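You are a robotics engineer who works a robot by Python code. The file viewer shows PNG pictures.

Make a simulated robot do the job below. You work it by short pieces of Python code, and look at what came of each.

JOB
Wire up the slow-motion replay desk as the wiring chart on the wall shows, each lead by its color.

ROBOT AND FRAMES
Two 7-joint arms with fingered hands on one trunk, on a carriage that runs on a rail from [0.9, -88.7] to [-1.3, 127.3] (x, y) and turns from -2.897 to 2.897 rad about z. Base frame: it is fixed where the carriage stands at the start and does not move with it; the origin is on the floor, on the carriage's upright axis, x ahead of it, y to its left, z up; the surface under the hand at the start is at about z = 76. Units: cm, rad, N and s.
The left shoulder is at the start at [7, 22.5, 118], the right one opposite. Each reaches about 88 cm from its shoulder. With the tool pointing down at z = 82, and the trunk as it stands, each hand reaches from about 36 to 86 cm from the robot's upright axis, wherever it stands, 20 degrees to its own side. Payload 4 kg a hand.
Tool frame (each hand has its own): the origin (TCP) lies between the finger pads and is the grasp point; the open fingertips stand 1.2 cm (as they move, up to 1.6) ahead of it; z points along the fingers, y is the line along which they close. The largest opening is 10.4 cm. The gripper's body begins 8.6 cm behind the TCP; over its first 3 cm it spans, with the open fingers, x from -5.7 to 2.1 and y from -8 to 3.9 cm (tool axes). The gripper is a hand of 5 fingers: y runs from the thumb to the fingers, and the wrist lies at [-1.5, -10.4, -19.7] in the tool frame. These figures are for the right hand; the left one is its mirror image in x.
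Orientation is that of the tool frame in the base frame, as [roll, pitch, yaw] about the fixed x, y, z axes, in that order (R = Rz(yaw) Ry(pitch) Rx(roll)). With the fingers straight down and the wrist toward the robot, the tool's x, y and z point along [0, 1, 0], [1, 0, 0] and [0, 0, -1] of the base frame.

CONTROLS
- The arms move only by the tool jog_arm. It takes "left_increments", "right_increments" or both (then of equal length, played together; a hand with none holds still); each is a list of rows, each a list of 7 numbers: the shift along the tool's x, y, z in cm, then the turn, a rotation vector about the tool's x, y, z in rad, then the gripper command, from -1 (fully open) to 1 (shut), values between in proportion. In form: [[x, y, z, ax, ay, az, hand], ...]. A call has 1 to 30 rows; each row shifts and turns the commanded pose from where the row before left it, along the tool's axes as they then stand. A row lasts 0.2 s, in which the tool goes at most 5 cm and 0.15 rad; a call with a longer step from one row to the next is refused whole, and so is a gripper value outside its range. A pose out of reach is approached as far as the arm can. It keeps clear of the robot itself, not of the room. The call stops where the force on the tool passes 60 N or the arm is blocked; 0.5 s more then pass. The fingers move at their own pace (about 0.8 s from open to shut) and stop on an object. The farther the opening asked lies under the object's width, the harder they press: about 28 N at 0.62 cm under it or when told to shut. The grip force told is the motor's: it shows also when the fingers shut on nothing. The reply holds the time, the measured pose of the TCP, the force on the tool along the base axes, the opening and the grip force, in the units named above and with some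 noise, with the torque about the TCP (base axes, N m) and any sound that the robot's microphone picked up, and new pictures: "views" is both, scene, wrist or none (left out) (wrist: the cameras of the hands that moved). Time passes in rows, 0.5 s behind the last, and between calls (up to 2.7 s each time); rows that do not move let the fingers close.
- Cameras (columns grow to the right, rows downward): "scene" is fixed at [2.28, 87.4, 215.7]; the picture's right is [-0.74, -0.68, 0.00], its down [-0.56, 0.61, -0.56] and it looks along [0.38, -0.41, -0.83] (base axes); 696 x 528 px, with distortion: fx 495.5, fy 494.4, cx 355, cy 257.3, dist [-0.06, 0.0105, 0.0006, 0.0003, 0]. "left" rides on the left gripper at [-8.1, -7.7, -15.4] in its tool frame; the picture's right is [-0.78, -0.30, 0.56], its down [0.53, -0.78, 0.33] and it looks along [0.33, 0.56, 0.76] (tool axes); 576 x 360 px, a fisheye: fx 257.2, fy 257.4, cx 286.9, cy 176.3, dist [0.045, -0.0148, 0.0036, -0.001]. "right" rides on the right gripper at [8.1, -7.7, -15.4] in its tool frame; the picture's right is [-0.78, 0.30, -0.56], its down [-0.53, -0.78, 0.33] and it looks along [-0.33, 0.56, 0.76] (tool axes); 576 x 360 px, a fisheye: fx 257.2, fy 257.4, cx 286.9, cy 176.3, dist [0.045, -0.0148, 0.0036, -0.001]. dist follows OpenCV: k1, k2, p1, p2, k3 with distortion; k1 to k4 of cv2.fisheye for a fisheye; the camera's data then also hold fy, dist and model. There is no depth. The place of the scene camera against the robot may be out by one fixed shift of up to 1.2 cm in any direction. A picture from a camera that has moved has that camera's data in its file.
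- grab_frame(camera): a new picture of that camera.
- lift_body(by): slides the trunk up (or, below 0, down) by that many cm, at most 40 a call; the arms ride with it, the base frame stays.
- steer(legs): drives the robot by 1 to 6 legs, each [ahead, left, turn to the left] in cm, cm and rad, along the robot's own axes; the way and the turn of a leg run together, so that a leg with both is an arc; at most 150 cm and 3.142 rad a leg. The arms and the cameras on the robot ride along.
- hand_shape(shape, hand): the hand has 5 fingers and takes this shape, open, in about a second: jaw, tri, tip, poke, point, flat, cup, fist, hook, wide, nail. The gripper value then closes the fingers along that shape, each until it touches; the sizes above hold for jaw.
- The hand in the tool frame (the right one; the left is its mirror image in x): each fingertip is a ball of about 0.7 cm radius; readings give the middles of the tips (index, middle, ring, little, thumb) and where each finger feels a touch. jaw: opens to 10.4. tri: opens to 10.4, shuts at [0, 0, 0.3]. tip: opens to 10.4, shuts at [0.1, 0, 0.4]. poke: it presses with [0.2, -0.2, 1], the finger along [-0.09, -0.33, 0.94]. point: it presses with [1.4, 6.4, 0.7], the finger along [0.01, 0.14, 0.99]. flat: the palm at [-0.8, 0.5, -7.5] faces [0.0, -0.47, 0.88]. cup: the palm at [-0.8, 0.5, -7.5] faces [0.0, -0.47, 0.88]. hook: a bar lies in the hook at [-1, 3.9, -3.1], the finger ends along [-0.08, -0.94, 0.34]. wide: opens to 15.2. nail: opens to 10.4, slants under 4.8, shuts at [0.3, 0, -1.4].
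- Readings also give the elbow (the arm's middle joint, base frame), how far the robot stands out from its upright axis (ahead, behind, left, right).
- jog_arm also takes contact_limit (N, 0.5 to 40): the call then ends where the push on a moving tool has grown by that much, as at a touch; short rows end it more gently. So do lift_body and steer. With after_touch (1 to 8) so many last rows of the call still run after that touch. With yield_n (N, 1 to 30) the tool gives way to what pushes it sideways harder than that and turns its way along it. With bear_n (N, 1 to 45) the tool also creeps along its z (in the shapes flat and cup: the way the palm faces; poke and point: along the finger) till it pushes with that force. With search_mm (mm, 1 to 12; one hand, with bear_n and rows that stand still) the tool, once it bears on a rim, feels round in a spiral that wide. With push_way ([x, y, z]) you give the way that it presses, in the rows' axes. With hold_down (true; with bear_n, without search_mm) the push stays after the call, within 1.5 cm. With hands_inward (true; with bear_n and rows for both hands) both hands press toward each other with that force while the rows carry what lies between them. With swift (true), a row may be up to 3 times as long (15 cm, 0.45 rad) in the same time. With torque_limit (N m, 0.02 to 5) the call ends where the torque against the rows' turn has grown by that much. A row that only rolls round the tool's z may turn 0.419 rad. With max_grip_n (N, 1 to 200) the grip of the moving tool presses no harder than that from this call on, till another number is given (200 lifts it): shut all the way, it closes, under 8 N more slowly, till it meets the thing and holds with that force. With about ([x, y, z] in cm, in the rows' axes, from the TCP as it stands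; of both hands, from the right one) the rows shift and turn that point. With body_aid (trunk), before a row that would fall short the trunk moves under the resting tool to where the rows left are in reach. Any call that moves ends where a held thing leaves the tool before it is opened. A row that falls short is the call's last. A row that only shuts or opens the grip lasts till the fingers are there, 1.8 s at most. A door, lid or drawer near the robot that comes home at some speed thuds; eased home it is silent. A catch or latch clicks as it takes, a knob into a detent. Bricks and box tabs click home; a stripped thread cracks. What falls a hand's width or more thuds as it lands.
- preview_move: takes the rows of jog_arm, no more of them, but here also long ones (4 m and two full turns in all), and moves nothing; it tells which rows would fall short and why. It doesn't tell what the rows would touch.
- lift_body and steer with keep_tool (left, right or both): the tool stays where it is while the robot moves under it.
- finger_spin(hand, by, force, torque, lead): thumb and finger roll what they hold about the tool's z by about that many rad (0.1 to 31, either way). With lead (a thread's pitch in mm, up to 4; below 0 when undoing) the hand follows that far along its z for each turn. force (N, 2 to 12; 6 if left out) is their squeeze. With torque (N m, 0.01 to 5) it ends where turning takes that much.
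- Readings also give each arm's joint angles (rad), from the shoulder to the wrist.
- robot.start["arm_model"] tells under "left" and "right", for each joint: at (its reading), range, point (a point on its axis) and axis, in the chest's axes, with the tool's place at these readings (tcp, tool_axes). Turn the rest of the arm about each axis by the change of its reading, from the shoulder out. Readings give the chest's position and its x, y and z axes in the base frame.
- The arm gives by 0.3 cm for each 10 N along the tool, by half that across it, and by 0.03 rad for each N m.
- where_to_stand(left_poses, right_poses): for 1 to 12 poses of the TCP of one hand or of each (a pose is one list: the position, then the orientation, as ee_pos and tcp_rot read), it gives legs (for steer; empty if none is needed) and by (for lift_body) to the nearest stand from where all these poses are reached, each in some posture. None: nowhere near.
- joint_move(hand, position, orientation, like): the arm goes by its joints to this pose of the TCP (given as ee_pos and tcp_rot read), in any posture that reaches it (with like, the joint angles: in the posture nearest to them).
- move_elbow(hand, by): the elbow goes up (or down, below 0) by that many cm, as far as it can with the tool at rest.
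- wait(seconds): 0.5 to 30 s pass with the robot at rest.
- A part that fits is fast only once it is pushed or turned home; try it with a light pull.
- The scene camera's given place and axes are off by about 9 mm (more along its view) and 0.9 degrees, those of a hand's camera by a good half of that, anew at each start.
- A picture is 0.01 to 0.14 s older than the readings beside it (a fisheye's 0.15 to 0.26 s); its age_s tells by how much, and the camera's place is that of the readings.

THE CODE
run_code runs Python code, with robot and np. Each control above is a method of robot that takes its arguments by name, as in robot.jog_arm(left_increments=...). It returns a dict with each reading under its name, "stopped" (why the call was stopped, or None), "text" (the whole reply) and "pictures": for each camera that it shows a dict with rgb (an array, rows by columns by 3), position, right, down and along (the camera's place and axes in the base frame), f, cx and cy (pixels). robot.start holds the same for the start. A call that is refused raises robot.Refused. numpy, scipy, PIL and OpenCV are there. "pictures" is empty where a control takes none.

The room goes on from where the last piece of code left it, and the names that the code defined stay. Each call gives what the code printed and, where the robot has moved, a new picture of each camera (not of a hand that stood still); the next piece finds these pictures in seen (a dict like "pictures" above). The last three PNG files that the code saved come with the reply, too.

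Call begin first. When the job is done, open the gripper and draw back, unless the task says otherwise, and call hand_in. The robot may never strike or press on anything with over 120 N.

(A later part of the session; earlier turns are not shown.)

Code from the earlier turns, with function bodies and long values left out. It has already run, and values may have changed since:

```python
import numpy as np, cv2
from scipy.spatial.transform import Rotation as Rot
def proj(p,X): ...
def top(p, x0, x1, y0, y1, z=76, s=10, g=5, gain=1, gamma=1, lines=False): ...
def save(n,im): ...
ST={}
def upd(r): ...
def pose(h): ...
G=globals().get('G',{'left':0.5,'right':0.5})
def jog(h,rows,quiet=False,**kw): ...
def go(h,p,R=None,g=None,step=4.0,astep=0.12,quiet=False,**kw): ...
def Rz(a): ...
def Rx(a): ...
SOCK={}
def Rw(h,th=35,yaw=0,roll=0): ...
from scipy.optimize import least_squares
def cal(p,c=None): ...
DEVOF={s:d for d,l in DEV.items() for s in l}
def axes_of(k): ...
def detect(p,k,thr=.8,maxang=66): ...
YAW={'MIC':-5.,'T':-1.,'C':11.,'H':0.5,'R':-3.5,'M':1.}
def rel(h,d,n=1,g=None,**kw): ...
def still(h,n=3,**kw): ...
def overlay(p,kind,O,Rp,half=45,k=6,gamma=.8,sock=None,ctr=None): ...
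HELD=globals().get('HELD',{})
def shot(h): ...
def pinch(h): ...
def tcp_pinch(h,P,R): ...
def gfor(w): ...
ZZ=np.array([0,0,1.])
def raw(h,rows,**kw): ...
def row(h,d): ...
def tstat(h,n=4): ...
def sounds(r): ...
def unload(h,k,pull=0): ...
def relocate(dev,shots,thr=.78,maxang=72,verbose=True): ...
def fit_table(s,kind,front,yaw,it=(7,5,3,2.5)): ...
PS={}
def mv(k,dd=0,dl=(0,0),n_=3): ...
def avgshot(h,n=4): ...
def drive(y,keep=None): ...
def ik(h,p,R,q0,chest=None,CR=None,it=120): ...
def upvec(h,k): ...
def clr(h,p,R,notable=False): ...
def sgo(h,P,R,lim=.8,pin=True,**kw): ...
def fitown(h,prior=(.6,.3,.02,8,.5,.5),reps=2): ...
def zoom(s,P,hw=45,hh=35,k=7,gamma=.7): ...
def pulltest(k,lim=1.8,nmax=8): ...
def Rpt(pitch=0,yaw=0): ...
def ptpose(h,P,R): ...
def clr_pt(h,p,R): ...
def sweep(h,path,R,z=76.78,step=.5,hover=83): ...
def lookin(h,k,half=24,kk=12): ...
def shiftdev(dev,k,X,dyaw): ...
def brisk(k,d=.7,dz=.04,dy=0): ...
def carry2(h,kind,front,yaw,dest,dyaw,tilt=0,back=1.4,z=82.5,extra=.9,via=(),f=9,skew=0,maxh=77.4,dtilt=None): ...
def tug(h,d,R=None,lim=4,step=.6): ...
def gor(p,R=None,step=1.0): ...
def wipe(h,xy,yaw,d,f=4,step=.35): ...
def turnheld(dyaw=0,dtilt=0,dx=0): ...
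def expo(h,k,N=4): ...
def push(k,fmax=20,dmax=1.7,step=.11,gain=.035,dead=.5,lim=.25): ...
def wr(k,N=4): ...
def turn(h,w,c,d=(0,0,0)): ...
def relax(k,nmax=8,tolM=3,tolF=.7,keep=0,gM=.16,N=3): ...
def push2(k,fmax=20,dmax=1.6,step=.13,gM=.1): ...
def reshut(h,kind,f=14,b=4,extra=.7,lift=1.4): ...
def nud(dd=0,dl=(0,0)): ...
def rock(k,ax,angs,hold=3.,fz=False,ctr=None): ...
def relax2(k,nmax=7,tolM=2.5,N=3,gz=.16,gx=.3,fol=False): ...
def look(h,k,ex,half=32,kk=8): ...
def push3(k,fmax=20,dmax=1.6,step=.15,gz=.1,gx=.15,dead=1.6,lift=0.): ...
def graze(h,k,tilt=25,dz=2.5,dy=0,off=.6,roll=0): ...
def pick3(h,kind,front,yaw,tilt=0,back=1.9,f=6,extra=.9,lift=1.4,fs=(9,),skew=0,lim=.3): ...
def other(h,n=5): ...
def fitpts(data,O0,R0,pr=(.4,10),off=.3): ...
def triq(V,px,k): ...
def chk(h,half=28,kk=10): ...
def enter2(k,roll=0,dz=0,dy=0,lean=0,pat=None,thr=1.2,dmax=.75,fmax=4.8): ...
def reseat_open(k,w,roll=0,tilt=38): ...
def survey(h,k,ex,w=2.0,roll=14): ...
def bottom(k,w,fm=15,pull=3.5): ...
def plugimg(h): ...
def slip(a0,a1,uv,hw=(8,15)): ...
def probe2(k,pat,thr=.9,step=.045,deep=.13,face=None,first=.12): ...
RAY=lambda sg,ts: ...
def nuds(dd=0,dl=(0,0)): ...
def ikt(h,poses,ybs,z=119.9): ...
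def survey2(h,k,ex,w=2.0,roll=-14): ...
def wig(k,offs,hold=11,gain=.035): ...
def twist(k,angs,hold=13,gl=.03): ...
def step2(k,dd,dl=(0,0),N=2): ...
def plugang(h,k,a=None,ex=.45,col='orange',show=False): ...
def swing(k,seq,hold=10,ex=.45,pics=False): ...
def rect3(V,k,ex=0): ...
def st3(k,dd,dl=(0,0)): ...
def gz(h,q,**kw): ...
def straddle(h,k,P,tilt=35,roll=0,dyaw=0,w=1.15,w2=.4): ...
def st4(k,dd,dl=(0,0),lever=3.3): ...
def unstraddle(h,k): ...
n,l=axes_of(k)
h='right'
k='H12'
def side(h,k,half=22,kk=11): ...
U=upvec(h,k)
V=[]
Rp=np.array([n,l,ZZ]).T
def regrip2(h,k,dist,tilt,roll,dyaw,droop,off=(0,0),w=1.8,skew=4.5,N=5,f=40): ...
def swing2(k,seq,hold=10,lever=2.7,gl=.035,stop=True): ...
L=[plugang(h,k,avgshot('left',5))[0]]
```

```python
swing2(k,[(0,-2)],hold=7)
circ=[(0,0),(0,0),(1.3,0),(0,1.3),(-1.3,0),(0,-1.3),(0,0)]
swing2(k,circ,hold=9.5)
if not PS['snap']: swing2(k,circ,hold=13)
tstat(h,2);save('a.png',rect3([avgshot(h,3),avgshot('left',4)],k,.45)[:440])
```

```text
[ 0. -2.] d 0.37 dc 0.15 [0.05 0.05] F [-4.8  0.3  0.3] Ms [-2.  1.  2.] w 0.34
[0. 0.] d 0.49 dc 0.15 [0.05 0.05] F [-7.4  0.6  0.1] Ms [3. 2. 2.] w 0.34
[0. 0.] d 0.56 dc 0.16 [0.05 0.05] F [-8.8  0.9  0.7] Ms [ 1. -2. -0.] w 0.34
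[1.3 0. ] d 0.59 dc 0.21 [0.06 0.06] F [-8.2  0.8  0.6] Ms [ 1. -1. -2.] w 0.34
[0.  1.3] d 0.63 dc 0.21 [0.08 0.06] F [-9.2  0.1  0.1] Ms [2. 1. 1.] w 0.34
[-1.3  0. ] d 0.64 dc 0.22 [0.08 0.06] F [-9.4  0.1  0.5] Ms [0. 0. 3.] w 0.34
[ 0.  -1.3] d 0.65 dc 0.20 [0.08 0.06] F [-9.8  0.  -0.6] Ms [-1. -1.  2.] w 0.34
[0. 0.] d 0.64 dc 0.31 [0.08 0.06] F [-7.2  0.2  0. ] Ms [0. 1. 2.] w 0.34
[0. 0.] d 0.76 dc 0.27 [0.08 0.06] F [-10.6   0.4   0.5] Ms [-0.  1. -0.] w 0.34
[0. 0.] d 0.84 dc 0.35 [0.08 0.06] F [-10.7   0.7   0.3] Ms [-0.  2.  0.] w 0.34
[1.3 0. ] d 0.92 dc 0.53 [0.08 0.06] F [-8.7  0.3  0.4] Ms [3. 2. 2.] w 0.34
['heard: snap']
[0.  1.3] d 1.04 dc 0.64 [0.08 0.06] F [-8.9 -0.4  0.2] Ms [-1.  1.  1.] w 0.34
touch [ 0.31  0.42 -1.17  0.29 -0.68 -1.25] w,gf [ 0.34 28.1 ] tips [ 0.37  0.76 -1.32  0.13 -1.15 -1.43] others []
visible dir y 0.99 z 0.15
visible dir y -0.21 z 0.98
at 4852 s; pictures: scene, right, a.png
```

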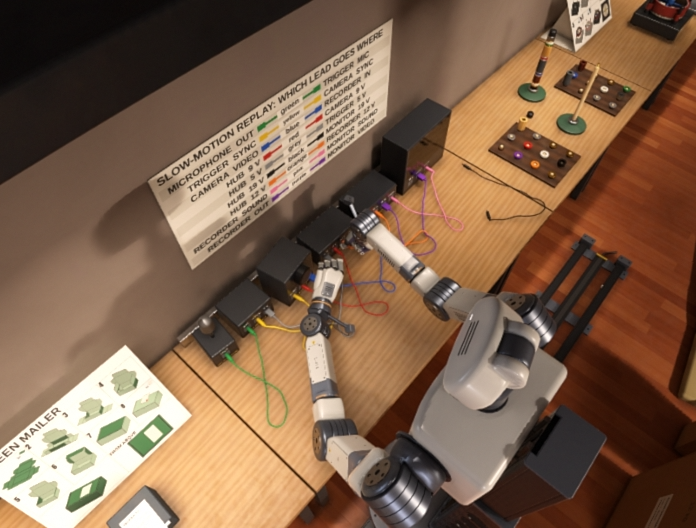

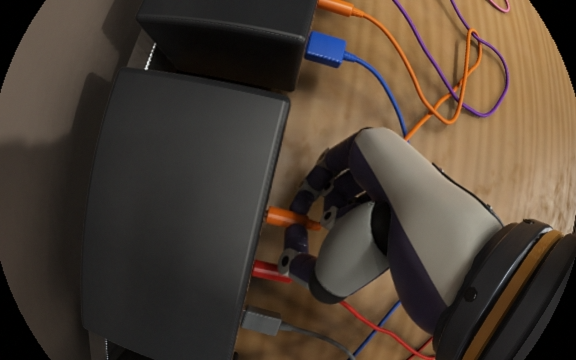

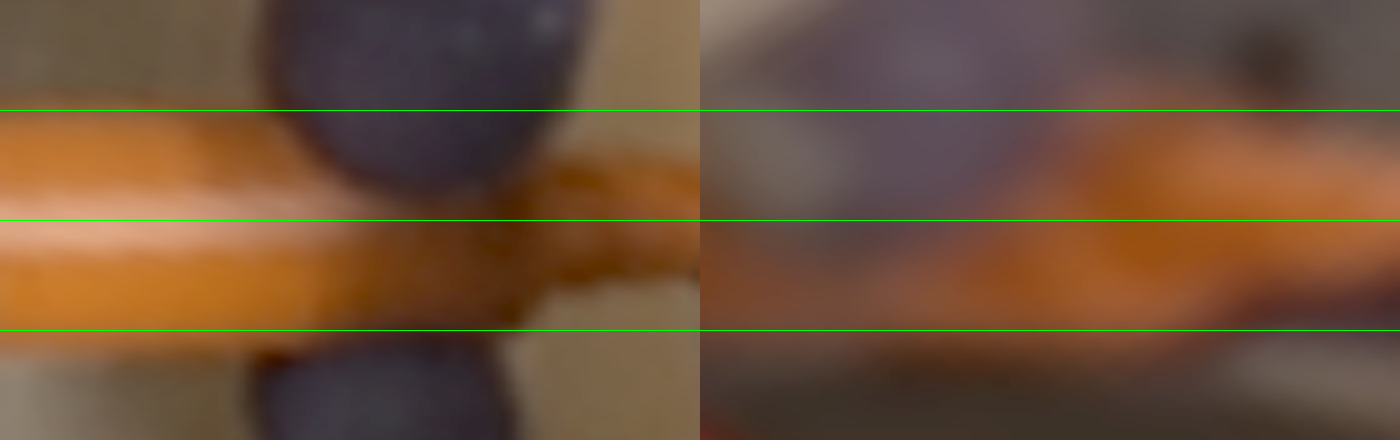

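```python
bottom(k,1.7)
g='left';p1,R1=pose(g);sgo(g,p1+[-6,10,7],R1,pin=False,step=3,lim=1.2)
p0,R0=pose(g);R1=Rw(g,25,-15);Rm=Rot.from_rotvec(Rot.from_matrix(R1@R0.T).as_rotvec()*.5).as_matrix()@R0
sgo(g,[52,58,98],Rm,pin=False,step=4,lim=2);sgo(g,[45,72,97],R1,step=4,lim=2)
L=[gz(h,q,tilt=20,dz=3.4,dy=-1,off=.6,roll=0) for q in('H12','H9','H5')]
save('a.png',np.hstack(L))
```

```text
d 0.12 [0.  0.3] F [-9.9  0.6  0.4] M [ 2. -1.  1.] w 0.34
d 0.24 [0.  0.3] F [-11.3  -0.2   0.6] M [-0.  2.  1.] w 0.34
d 0.36 [0.  0.3] F [-12.4  -0.4   0.3] M [-1.  1.  1.] w 0.34
d 0.48 [0.  0.3] F [-14.7   0.3   0.8] M [ 1.  3. -1.] w 0.35
d 0.60 [0.  0.3] F [-16.7   0.5   0.6] M [0. 8. 0.] w 0.35
force [-0.69 -0.25  0.41]
force [ 3.46 -0.61 -0.55]
force [ 0.27  0.02 -0.14]
at 4883 s; pictures: scene, right, left, a.png
```

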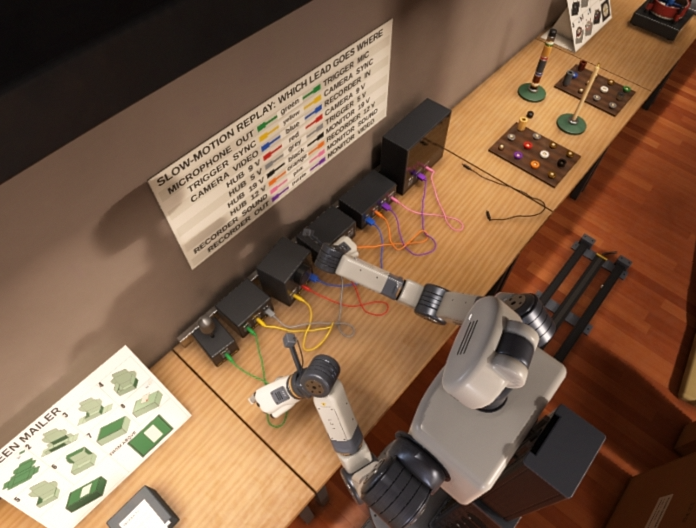

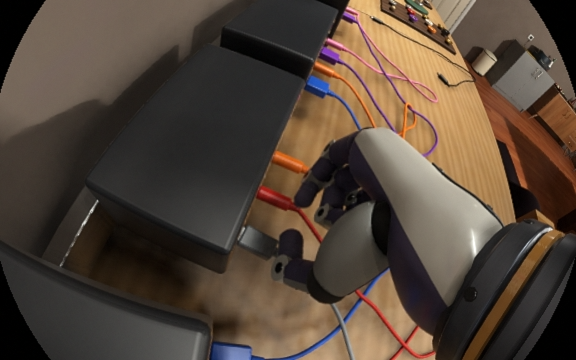

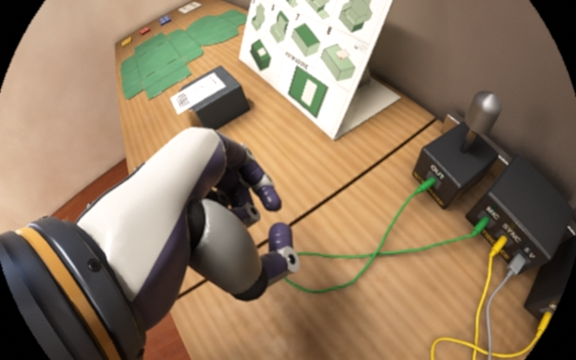

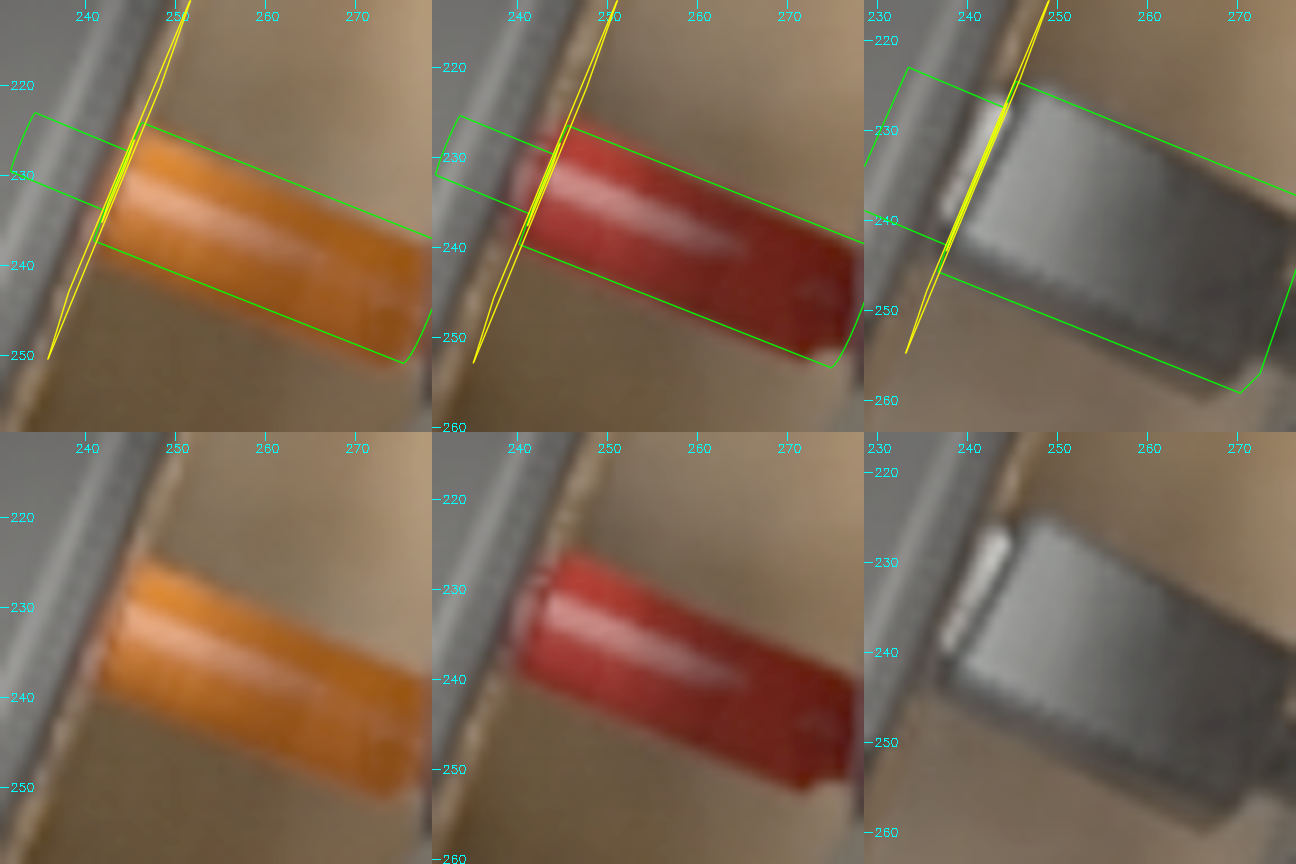

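```python
k='H5';n,l=axes_of(k)
sgo(h,SOCK[k]-n*6.5+[0,-1.5,3.5],Rw(h,33,0,15),step=2);upd(robot.wait(seconds=.5));a=avgshot(h,4)
save('b.png',top(cal(a),62,72,16,31,z=80.35,s=70,g=1,gamma=.6))
sgo(h,SOCK[k]-n*7+[0,-1.5,3.5],Rw(h,45,10,-40),step=2);upd(robot.wait(seconds=.5));b=avgshot(h,4)
Rp=np.array([n,l,ZZ]).T
save('a.png',np.hstack([overlay(cal(v),'usb',SOCK[k]-n*.1,Rp,sock=k,half=30,k=9,gamma=.6,ctr=SOCK[k]-n*1.6) for v in(a,b)]))
```

```text
at 4888 s; pictures: scene, right, b.png, a.png
```

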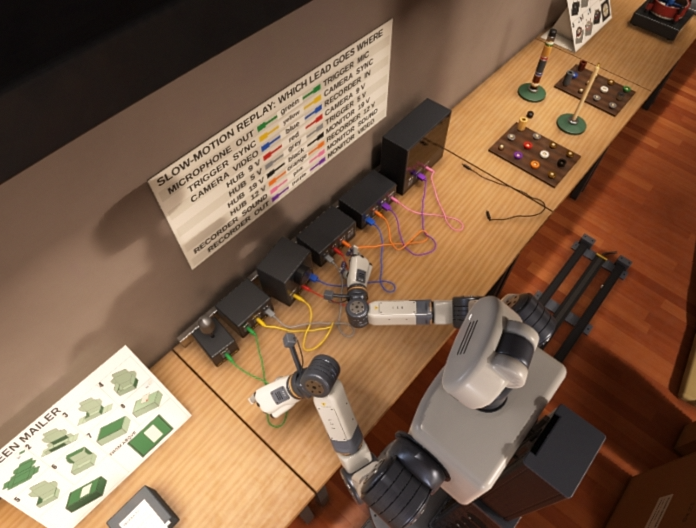

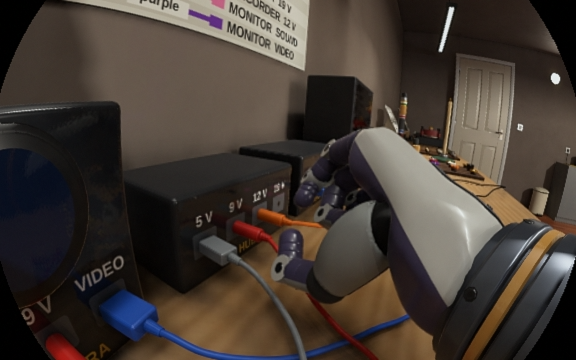

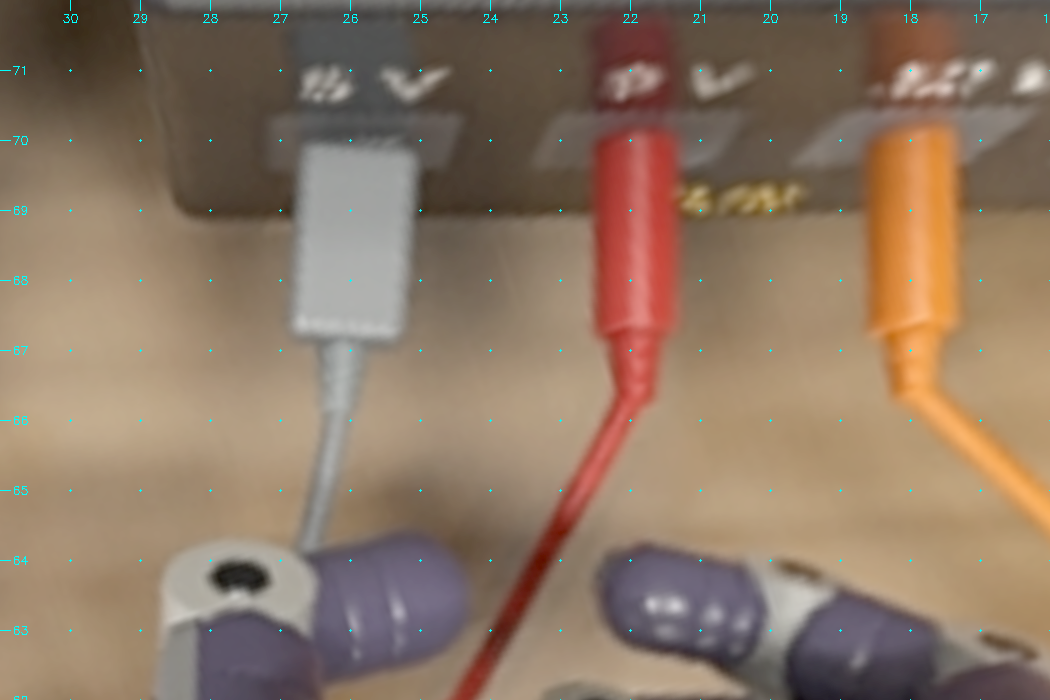

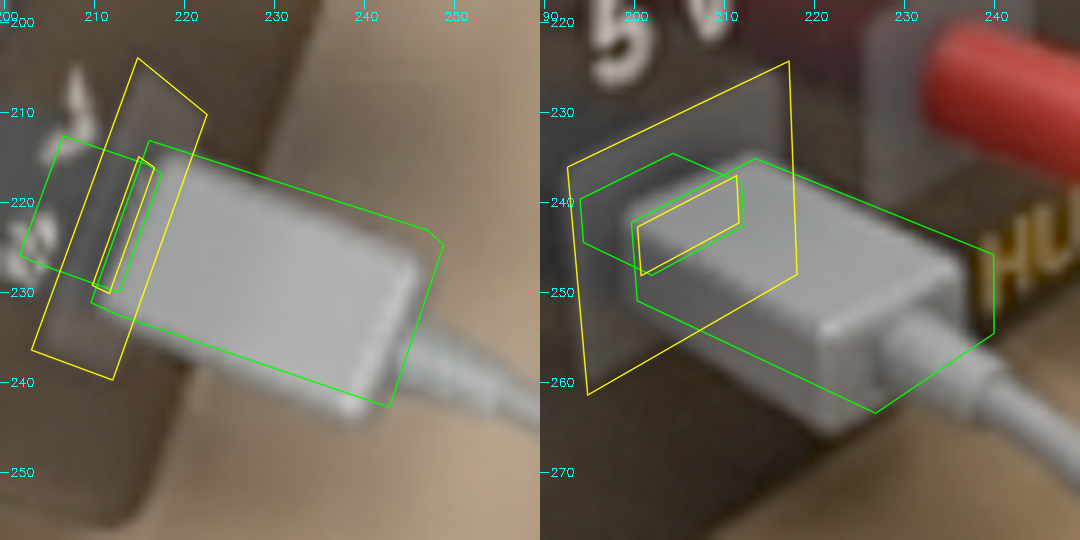

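```python
sgo(h,SOCK[k]-n*5.5+[0,0,3.5],Rw(h,35,0,-8),step=2)
straddle(h,k,[66.15,26.15,80.1],roll=-8)
for i in range(16):
    F=st4(k,.1,(-.08 if i<3 else 0,.03 if i<3 else 0))
    if -F[0]>15.5: break
a=avgshot(h,4);save('a.png',zoom(a,[68,25.9,80],hw=60,hh=55,k=8,gamma=.6))
```

```text
[(-0.08, 'plug', 0), (2.83, 'table', 2)]
right p=[66.64 26.07 78.64] F=[-0.13  0.08 -0.04] w=0.46 gf=0.0
[[66.07 25.33 80.05]
 [65.86 27.24 79.84]]
d 0.10 dc 0.08 [-0.08  0.03] F [-0.4  0.3  0.2] M [ 4. -1. -1.] touch [[0.33, 0.46, -1.26], [0.35, -0.75, -1.33]] []
d 0.20 dc 0.19 [-0.16  0.06] F [-0.2  0.3  0.2] M [ 0.  1. -0.] touch [[0.33, 0.46, -1.26], [0.35, -0.75, -1.33]] []
d 0.30 dc 0.29 [-0.24  0.09] F [-0.2  0.4  0.1] M [-2. -0. -1.] touch [[0.33, 0.46, -1.26], [0.35, -0.75, -1.33]] []
d 0.40 dc 0.40 [-0.24  0.09] F [0.1 0.3 0.3] M [-1.  0.  1.] touch [[0.33, 0.46, -1.26], [0.35, -0.75, -1.33]] []
d 0.50 dc 0.46 [-0.24  0.09] F [-0.8  0.3 -0.1] M [-2.  1. -1.] touch [[0.39, 0.28, -1.03], [0.7, -0.48, -0.89]] []
d 0.60 dc 0.44 [-0.24  0.09] F [-3.4  0.1 -0. ] M [1. 1. 1.] touch [[0.7, 0.52, -0.69], [0.76, -0.53, -0.82]] []
d 0.70 dc 0.53 [-0.24  0.09] F [-3.8 -0.1  0. ] M [-0. -2. -1.] touch [[0.64, 0.5, -0.67], [0.68, -0.56, -0.78]] []
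d 0.80 dc 0.49 [-0.24  0.09] F [-6.8 -0.1 -0.2] M [ 0.  4. -1.] touch [[0.75, 0.44, -0.89], [0.49, -0.27, -1.1]] []
d 0.90 dc 0.52 [-0.24  0.09] F [-8.3 -1.2 -0.1] M [-1.  2. -3.] touch [[0.71, 0.43, -0.87], [0.38, -0.34, -1.17]] []
d 1.00 dc 0.60 [-0.24  0.09] F [-8.7 -0.7  0.3] M [-0.  4. -2.] touch [[0.74, 0.39, -0.92], [0.5, -0.31, -1.07]] []
d 1.10 dc 0.63 [-0.24  0.09] F [-10.4  -0.6   0.3] M [ 1.  4. -3.] touch [[0.74, 0.42, -0.92], [0.44, -0.32, -1.22]] []
d 1.20 dc 0.64 [-0.24  0.09] F [-12.4  -0.3   0.4] M [-1.  5. -5.] touch [[0.68, 0.37, -0.87], [0.56, -0.36, -1.12]] []
d 1.30 dc 0.60 [-0.24  0.09] F [-15.4   0.3   0.3] M [ 5.  8. -8.] touch [[0.69, 0.42, -0.89], [0.52, -0.27, -1.19]] []
d 1.40 dc 0.62 [-0.24  0.09] F [-17.1   1.2   1.1] M [ 1.  5. -6.] touch [[0.71, 0.4, -0.88], [0.61, -0.39, -1.12]] []
at 4925 s; pictures: scene, right, a.png
```

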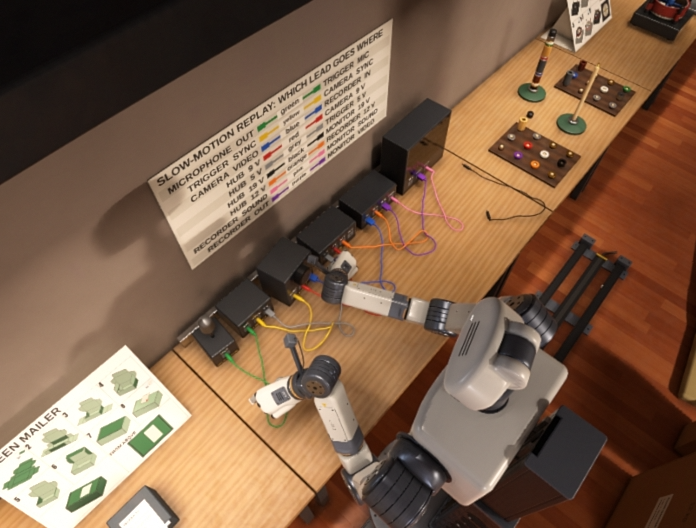

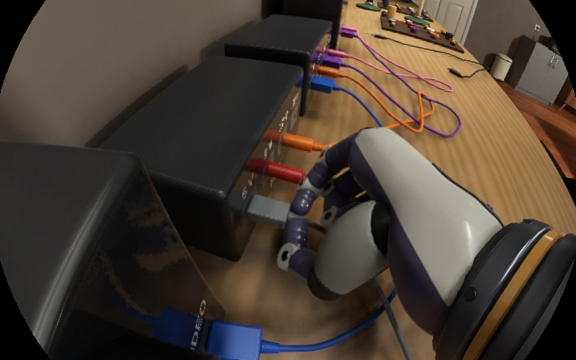

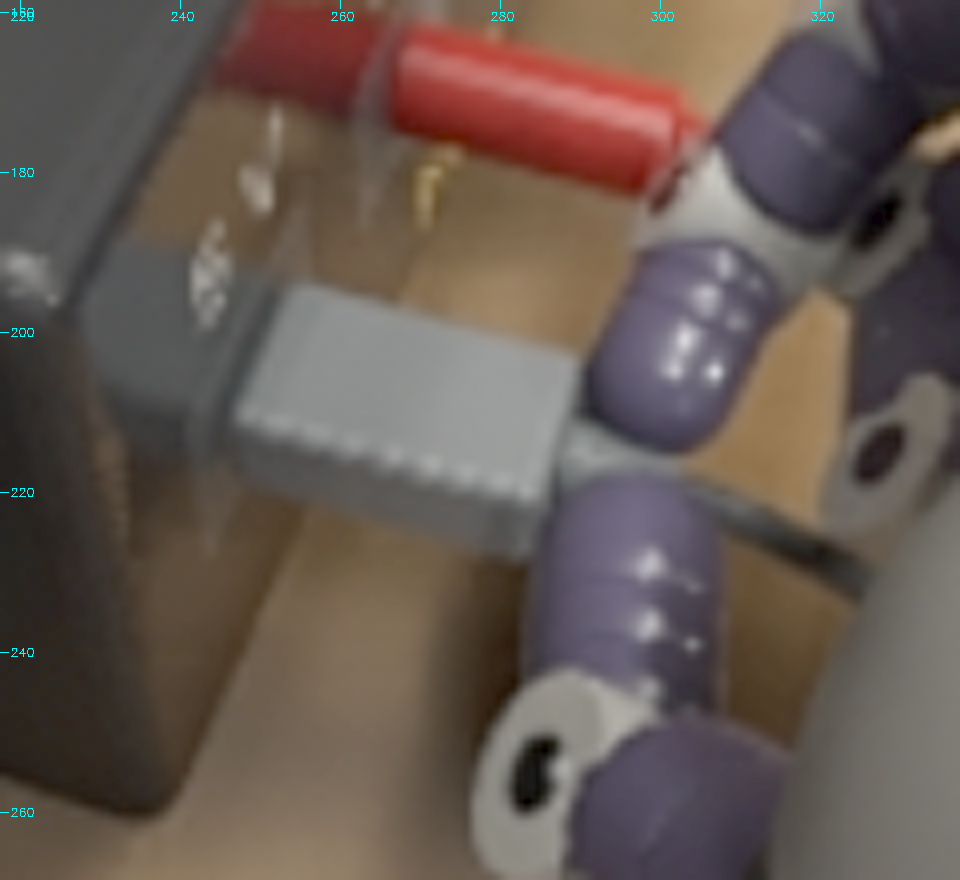

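```python
unstraddle(h,k)
L=[gz(h,q,tilt=20,dz=3.4,dy=-1,off=.6,roll=0) for q in('H5','H9')]
save('a.png',np.hstack(L))
rel(h,[-8,0,5],n=4,quiet=True)
sgo(h,[50,0,92],Rw(h,15,20),step=4)
drive(12)
sgo(h,[45,-38,90],Rw(h,10,25),step=4);upd(robot.wait(seconds=.5));a=avgshot(h,3)
save('b.png',top(cal(a),22,72,-50,-8,z=76.55,s=19,g=5,gamma=.7))
```

```text
right p=[67.43 24.89 82.17] F=[ 0.1 -0.2  0.4] w=1.23 gf=0.1 err 0.33 cm 0.005 rad
chest [-0.07, 11.19, 120.07] None
right p=[ 45.1  -37.87  88.78] F=[-0.3 -0.1  0.4] w=1.23 gf=0.0 err 0.36 cm 0.004 rad
at 4938 s; pictures: scene, right, left, a.png, b.png
```

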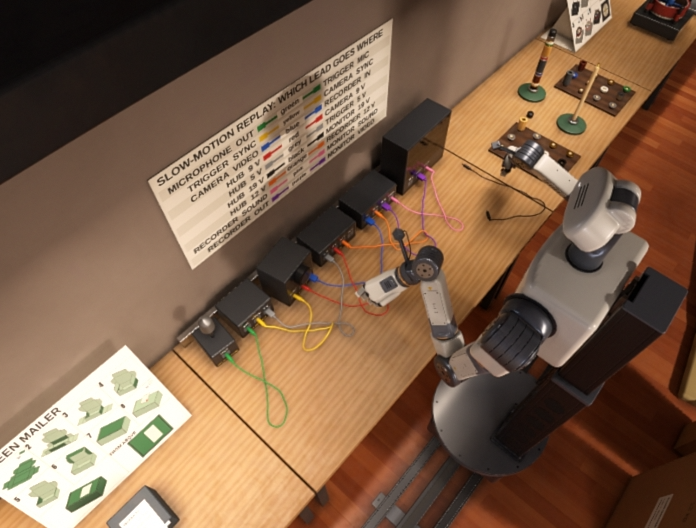

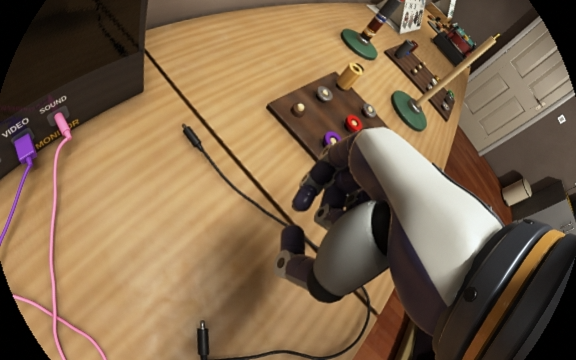

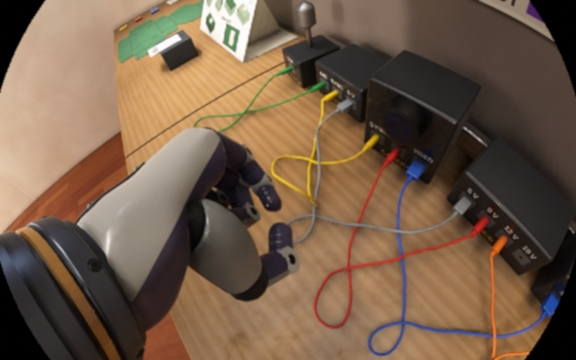

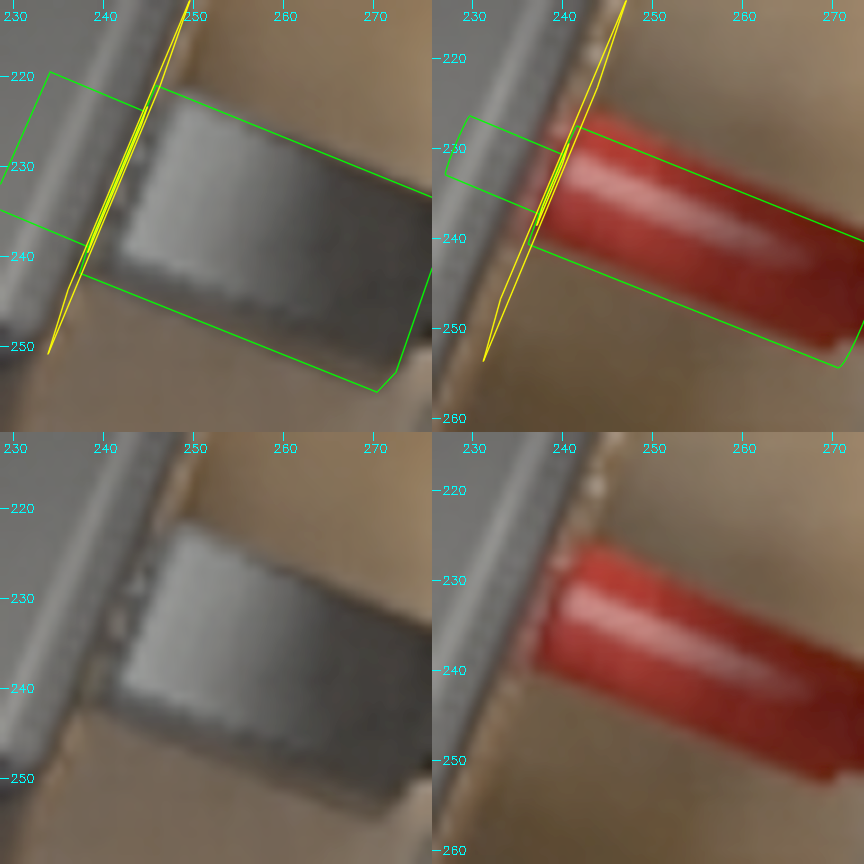

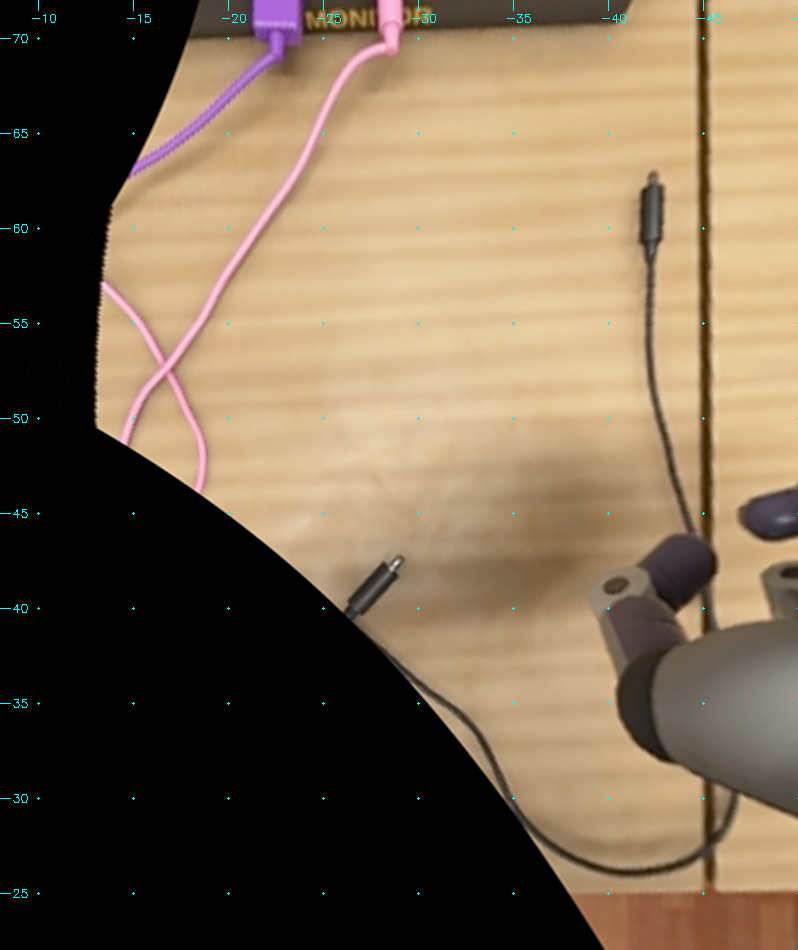

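```python
h='right';k='M19';V=[]
for P,R in(([56,-22,85],Rw(h,25,30,-10)),([60,-20,84.5],Rw(h,38,15,-10)),([63.5,-19,83.5],Rw(h,40,0,-10))):
    sgo(h,P,R,step=3);upd(robot.wait(seconds=.5));V.append(avgshot(h,4))
relocate('M',V);n,l=axes_of(k)
save('a.png',np.hstack([overlay(cal(v),None,SOCK[k],None,sock=k,half=24,k=8,gamma=.6,ctr=SOCK[k]) for v in V]))
save('b.png',np.vstack([top(cal(V[0]),58,74,-32,-8,z=76,s=40,g=2,gamma=.6),top(cal(V[1]),58,74,-32,-8,z=79,s=40,g=2,gamma=.6)]))
for tilt in(0,4,8,15,22,30):
    print(tilt,[(roll,clr(h,tcp_pinch(h,SOCK[k]-n*2.5,Rw(h,tilt,YAW['M']-3,roll)),Rw(h,tilt,YAW['M']-3,roll))[0]) for roll in(-6,-14,-22)])
for yb in(5,12,20,30):
    print(yb,[(t,ro,'%.1f/%.2f'%(lambda r:(r[1],r[3]))(ik(h,tcp_pinch(h,SOCK[k]-n*2.5,Rw(h,t,0,ro)),Rw(h,t,0,ro),ST[h+'_joint angles'],chest=np.array([0,yb,120.])))) for t in(4,30) for ro in(-14,-22)])
```

```text
right p=[ 56.57 -22.15  83.26] F=[-0.2 -1.   0.2] w=1.23 gf=0.2 err 0.36 cm 0.003 rad
right p=[ 64.33 -19.59  82.42] F=[ 1.  -0.1 -0.2] w=1.23 gf=0.1 err 0.32 cm 0.006 rad
M 3 obs, moved [-0.1  -0.04  0.08] rms 0.71
{'M19': array([ 69.86, -18.49,  79.91]), 'MVID': array([ 70.05, -23.48,  79.91]), 'MSND': array([ 70.3 , -28.49,  79.88])} yaw 2.5
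0 [(-6, (-0.14, 'M', 5)), (-14, (-0.13, 'M', 5)), (-22, (0.19, 'M', 5))]
4 [(-6, (0.29, 'M', 4)), (-14, (0.35, 'M', 4)), (-22, (0.53, 'M', 4))]
8 [(-6, (0.65, 'M', 4)), (-14, (0.7, 'M', 4)), (-22, (0.85, 'M', 4))]
15 [(-6, (0.76, 'plug', 6)), (-14, (1.21, 'plug', 6)), (-22, (1.37, 'M', 2))]
22 [(-6, (0.78, 'plug', 6)), (-14, (1.22, 'plug', 6)), (-22, (1.4, 'M', 2))]
30 [(-6, (0.8, 'plug', 6)), (-14, (1.23, 'plug', 6)), (-22, (1.43, 'M', 2))]
5 [(4, -14, '0.0/0.27'), (4, -22, '0.0/0.24'), (30, -14, '0.0/0.34'), (30, -22, '0.0/0.33')]
12 [(4, -14, '0.0/0.33'), (4, -22, '0.0/0.32'), (30, -14, '0.0/0.42'), (30, -22, '0.0/0.41')]
20 [(4, -14, '0.0/0.42'), (4, -22, '0.0/0.41'), (30, -14, '0.0/0.50'), (30, -22, '0.0/0.49')]
30 [(4, -14, '0.0/0.58'), (4, -22, '0.0/0.56'), (30, -14, '0.0/0.59'), (30, -22, '0.0/0.59')]
at 4944 s; pictures: scene, right, a.png, b.png
```

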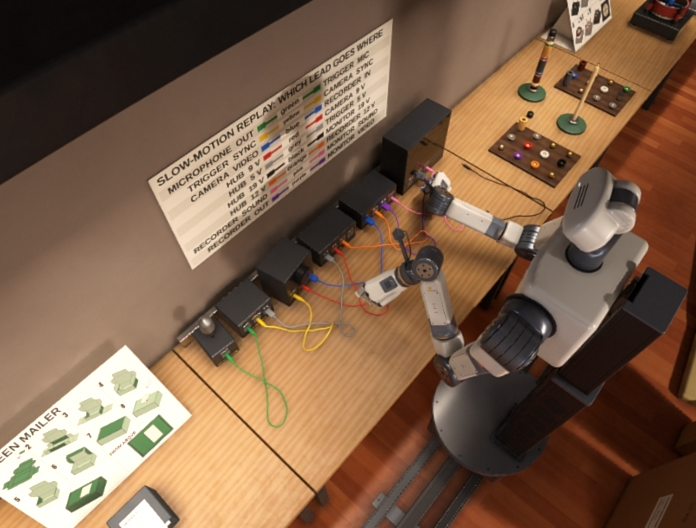

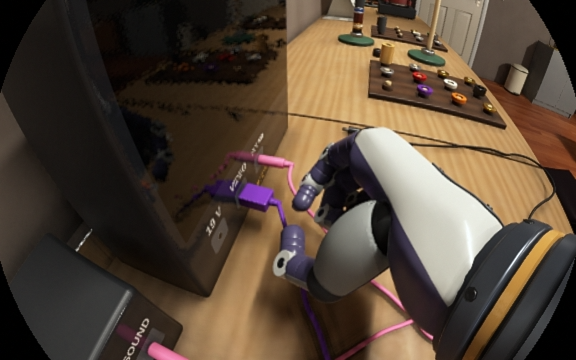

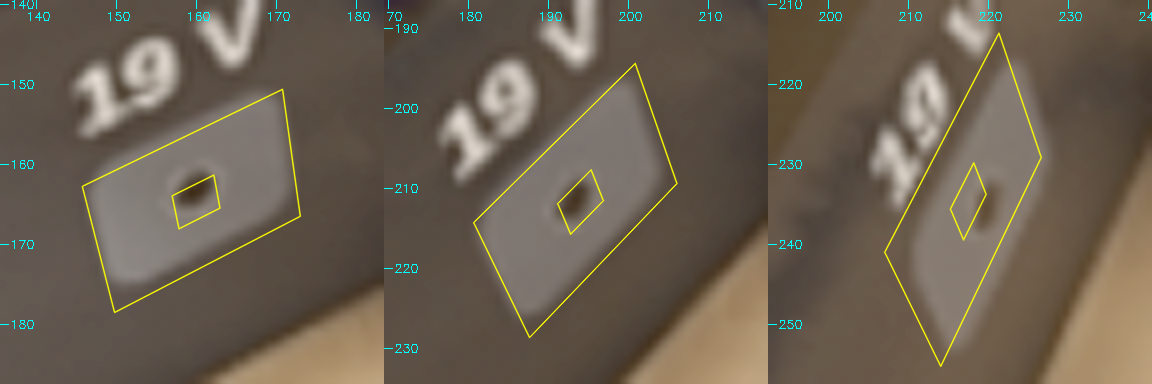

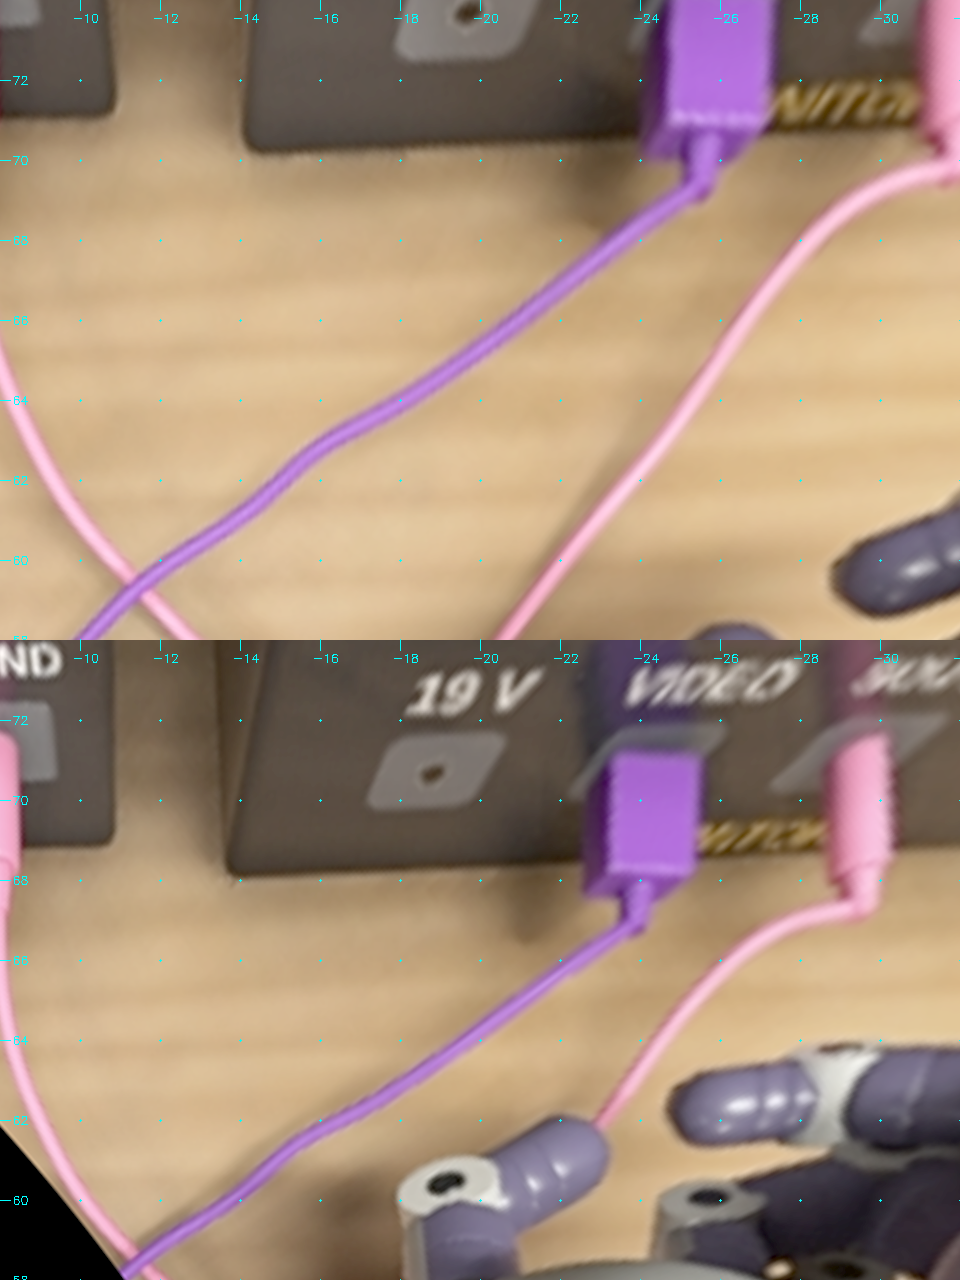

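```python
for P,R in(([64.5,-19,82.5],Rw(h,35,0,-14)),([63,-18,82.5],Rw(h,20,0,-14)),([62,-19,83],Rw(h,50,10,-35)),([60,-20,83],Rw(h,40,35,-25)),([61,-19,82.5],Rw(h,12,0,-14))):
    sgo(h,P,R,step=2);upd(robot.wait(seconds=.5));V.append(avgshot(h,4))
O=[(cal(s),detect(cal(s),k,.7,80)) for s in V];O=[(c,d[0]) for c,d in O if d];print(len(O))
r_=least_squares(lambda X:np.ravel([np.array(proj(c,X))-u for c,u in O]),SOCK[k]);print(r_.x,r_.fun.round(1))
save('a.png',np.vstack([np.hstack([overlay(cal(v),None,SOCK[k],None,sock=k,half=20,k=8,gamma=.6,ctr=SOCK[k]) for v in V[i:i+4]]) for i in(0,4)]))
```

```text
6
[ 69.82 -18.44  80.  ] [ 0.   1.2  0.6  0.2 -2.2 -0.8  0.4  0.9  1.5  0.  -0.4 -1.2]
at 4953 s; pictures: scene, right, a.png
```

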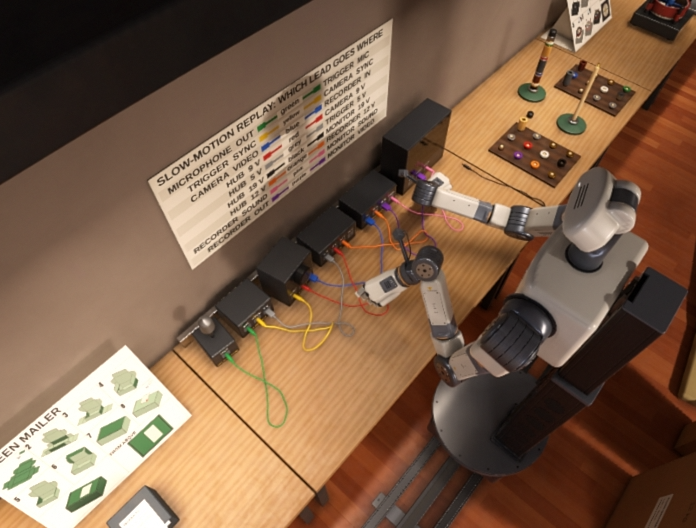

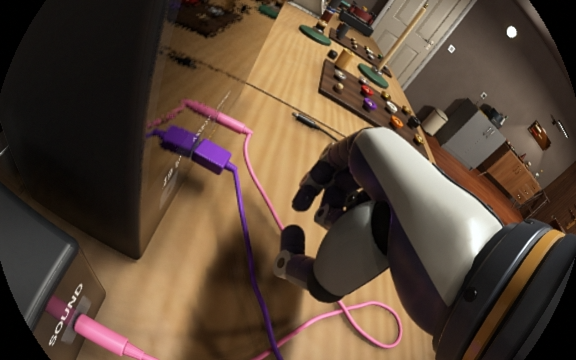

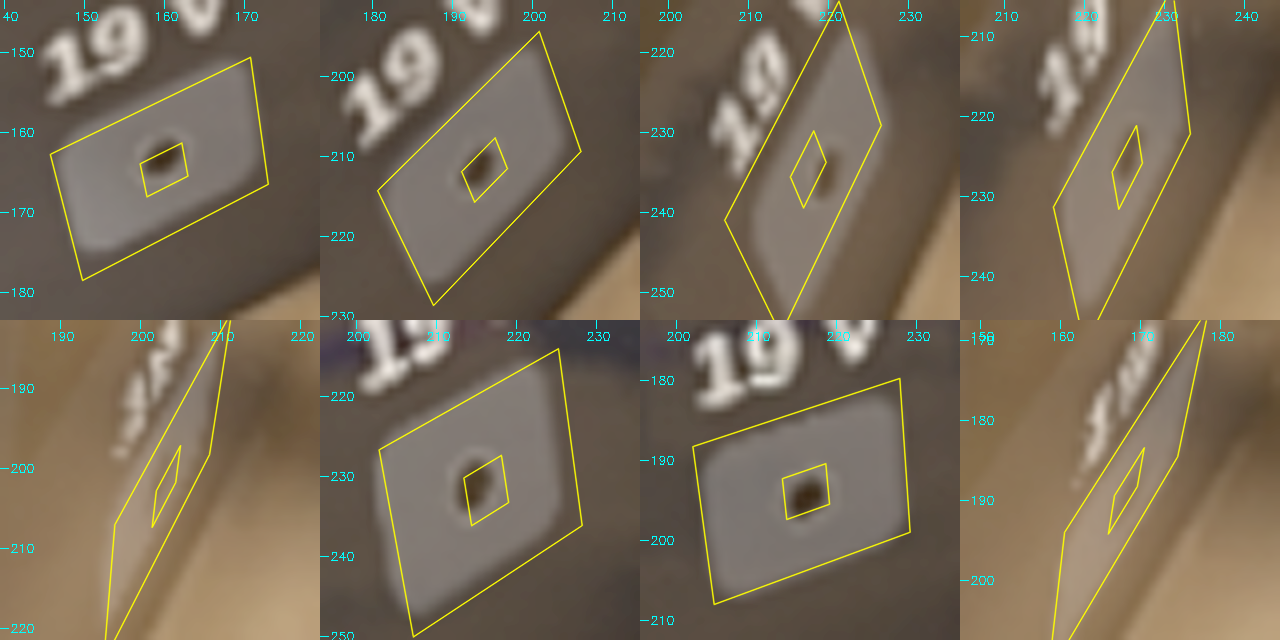

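```python
SOCK['M19']=np.array([69.85,-18.45,79.97]);YAW['M']=2.3;n,l=axes_of(k)
rel(h,[-5,0,3],n=3,quiet=True);G[h]=gfor(2.0)
sgo(h,[55,-35,86],Rw(h,15,5),step=3)
sgo(h,[57.5,-44,82],Rw(h,10,0),step=3);upd(robot.wait(seconds=.5));a=avgshot(h,4)
O,yw,E=fit_table(a,'barrel',(62.1,-42.35),-1,it=(4,3,2.5))
save('b.png',top(cal(a),56,66,-48,-37,z=76.55,s=70,g=1,gamma=.6))
R=Rw(h,8,-2);print(clr(h,tcp_pinch(h,[60,-42.3,76.7],R),R,True))
```

```text
on table: front [ 61.97 -42.47] yaw -2.3 n 47
[(2.02, 'M', 18), (9.53, 'plug', 4)]
at 4958 s; pictures: scene, right, b.png
```

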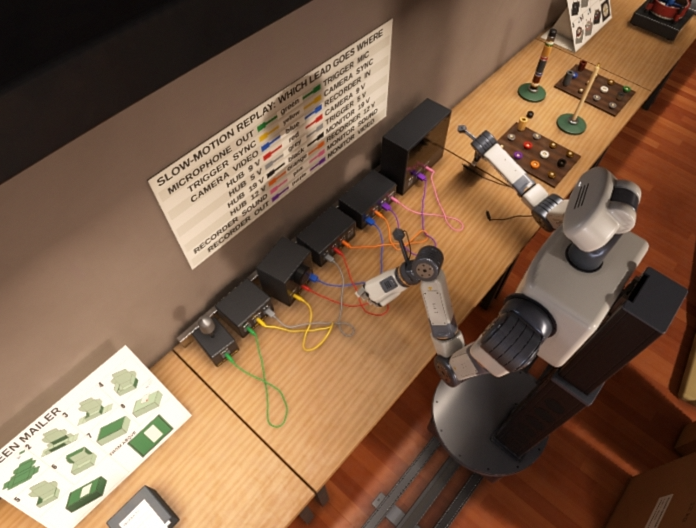

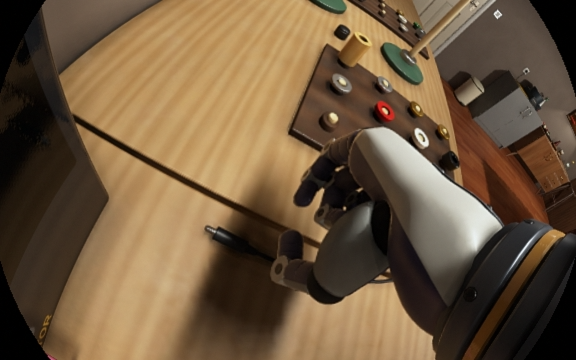

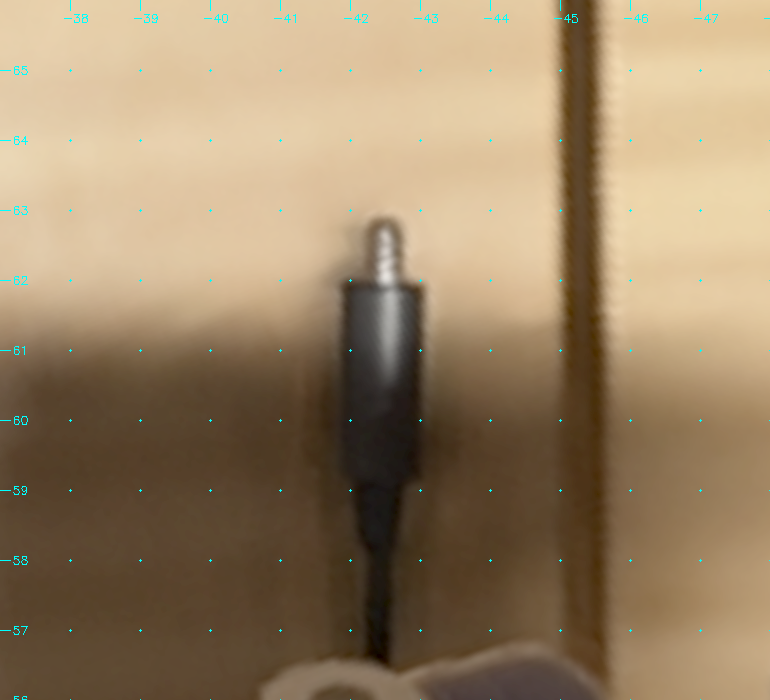

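```python
pick3(h,'barrel',(61.95,-42.47),-1,tilt=8,back=2.0,f=6,fs=(9,12),skew=-3)
save('b.png',chk(h))
```

```text
[(1.81, 'M', 18), (9.6, 'plug', 4)]
right p=[ 59.91 -42.36  75.33] F=[-0.15 -0.14  1.91] w=1.96 gf=0.0 | right_touch: [[0.14, 1.77, -0.79], -, -, -, [-0.23, -1.82, -0.7]]
tips [ 59.91 -44.06  76.63  60.2  -40.55  76.86]
right p=[ 59.77 -42.27  75.15] F=[ 0.07 -0.23  2.67] w=0.76 gf=5.7 | right_touch: [[0.26, 0.61, -1.27], -, -, -, [0.35, -0.64, -1.28]]
tips [ 59.91 -43.32  76.62  59.95 -41.01  76.78]
on table: front [ 61.8  -42.31] yaw -2.1 n 46
grip 8.5 0.61
grip 12.0 0.61
touch [ 0.4   0.52 -1.4   0.33 -0.71 -1.4 ] w,gf [ 0.6  11.97] tips [ 0.44  0.98 -1.42  0.39 -1.22 -1.5 ] others []
O [ 2.01 -0.35 -1.1 ] axis [ 0.99 -0.03  0.14]
at 4970 s; pictures: scene, right, a.png, b.png
```

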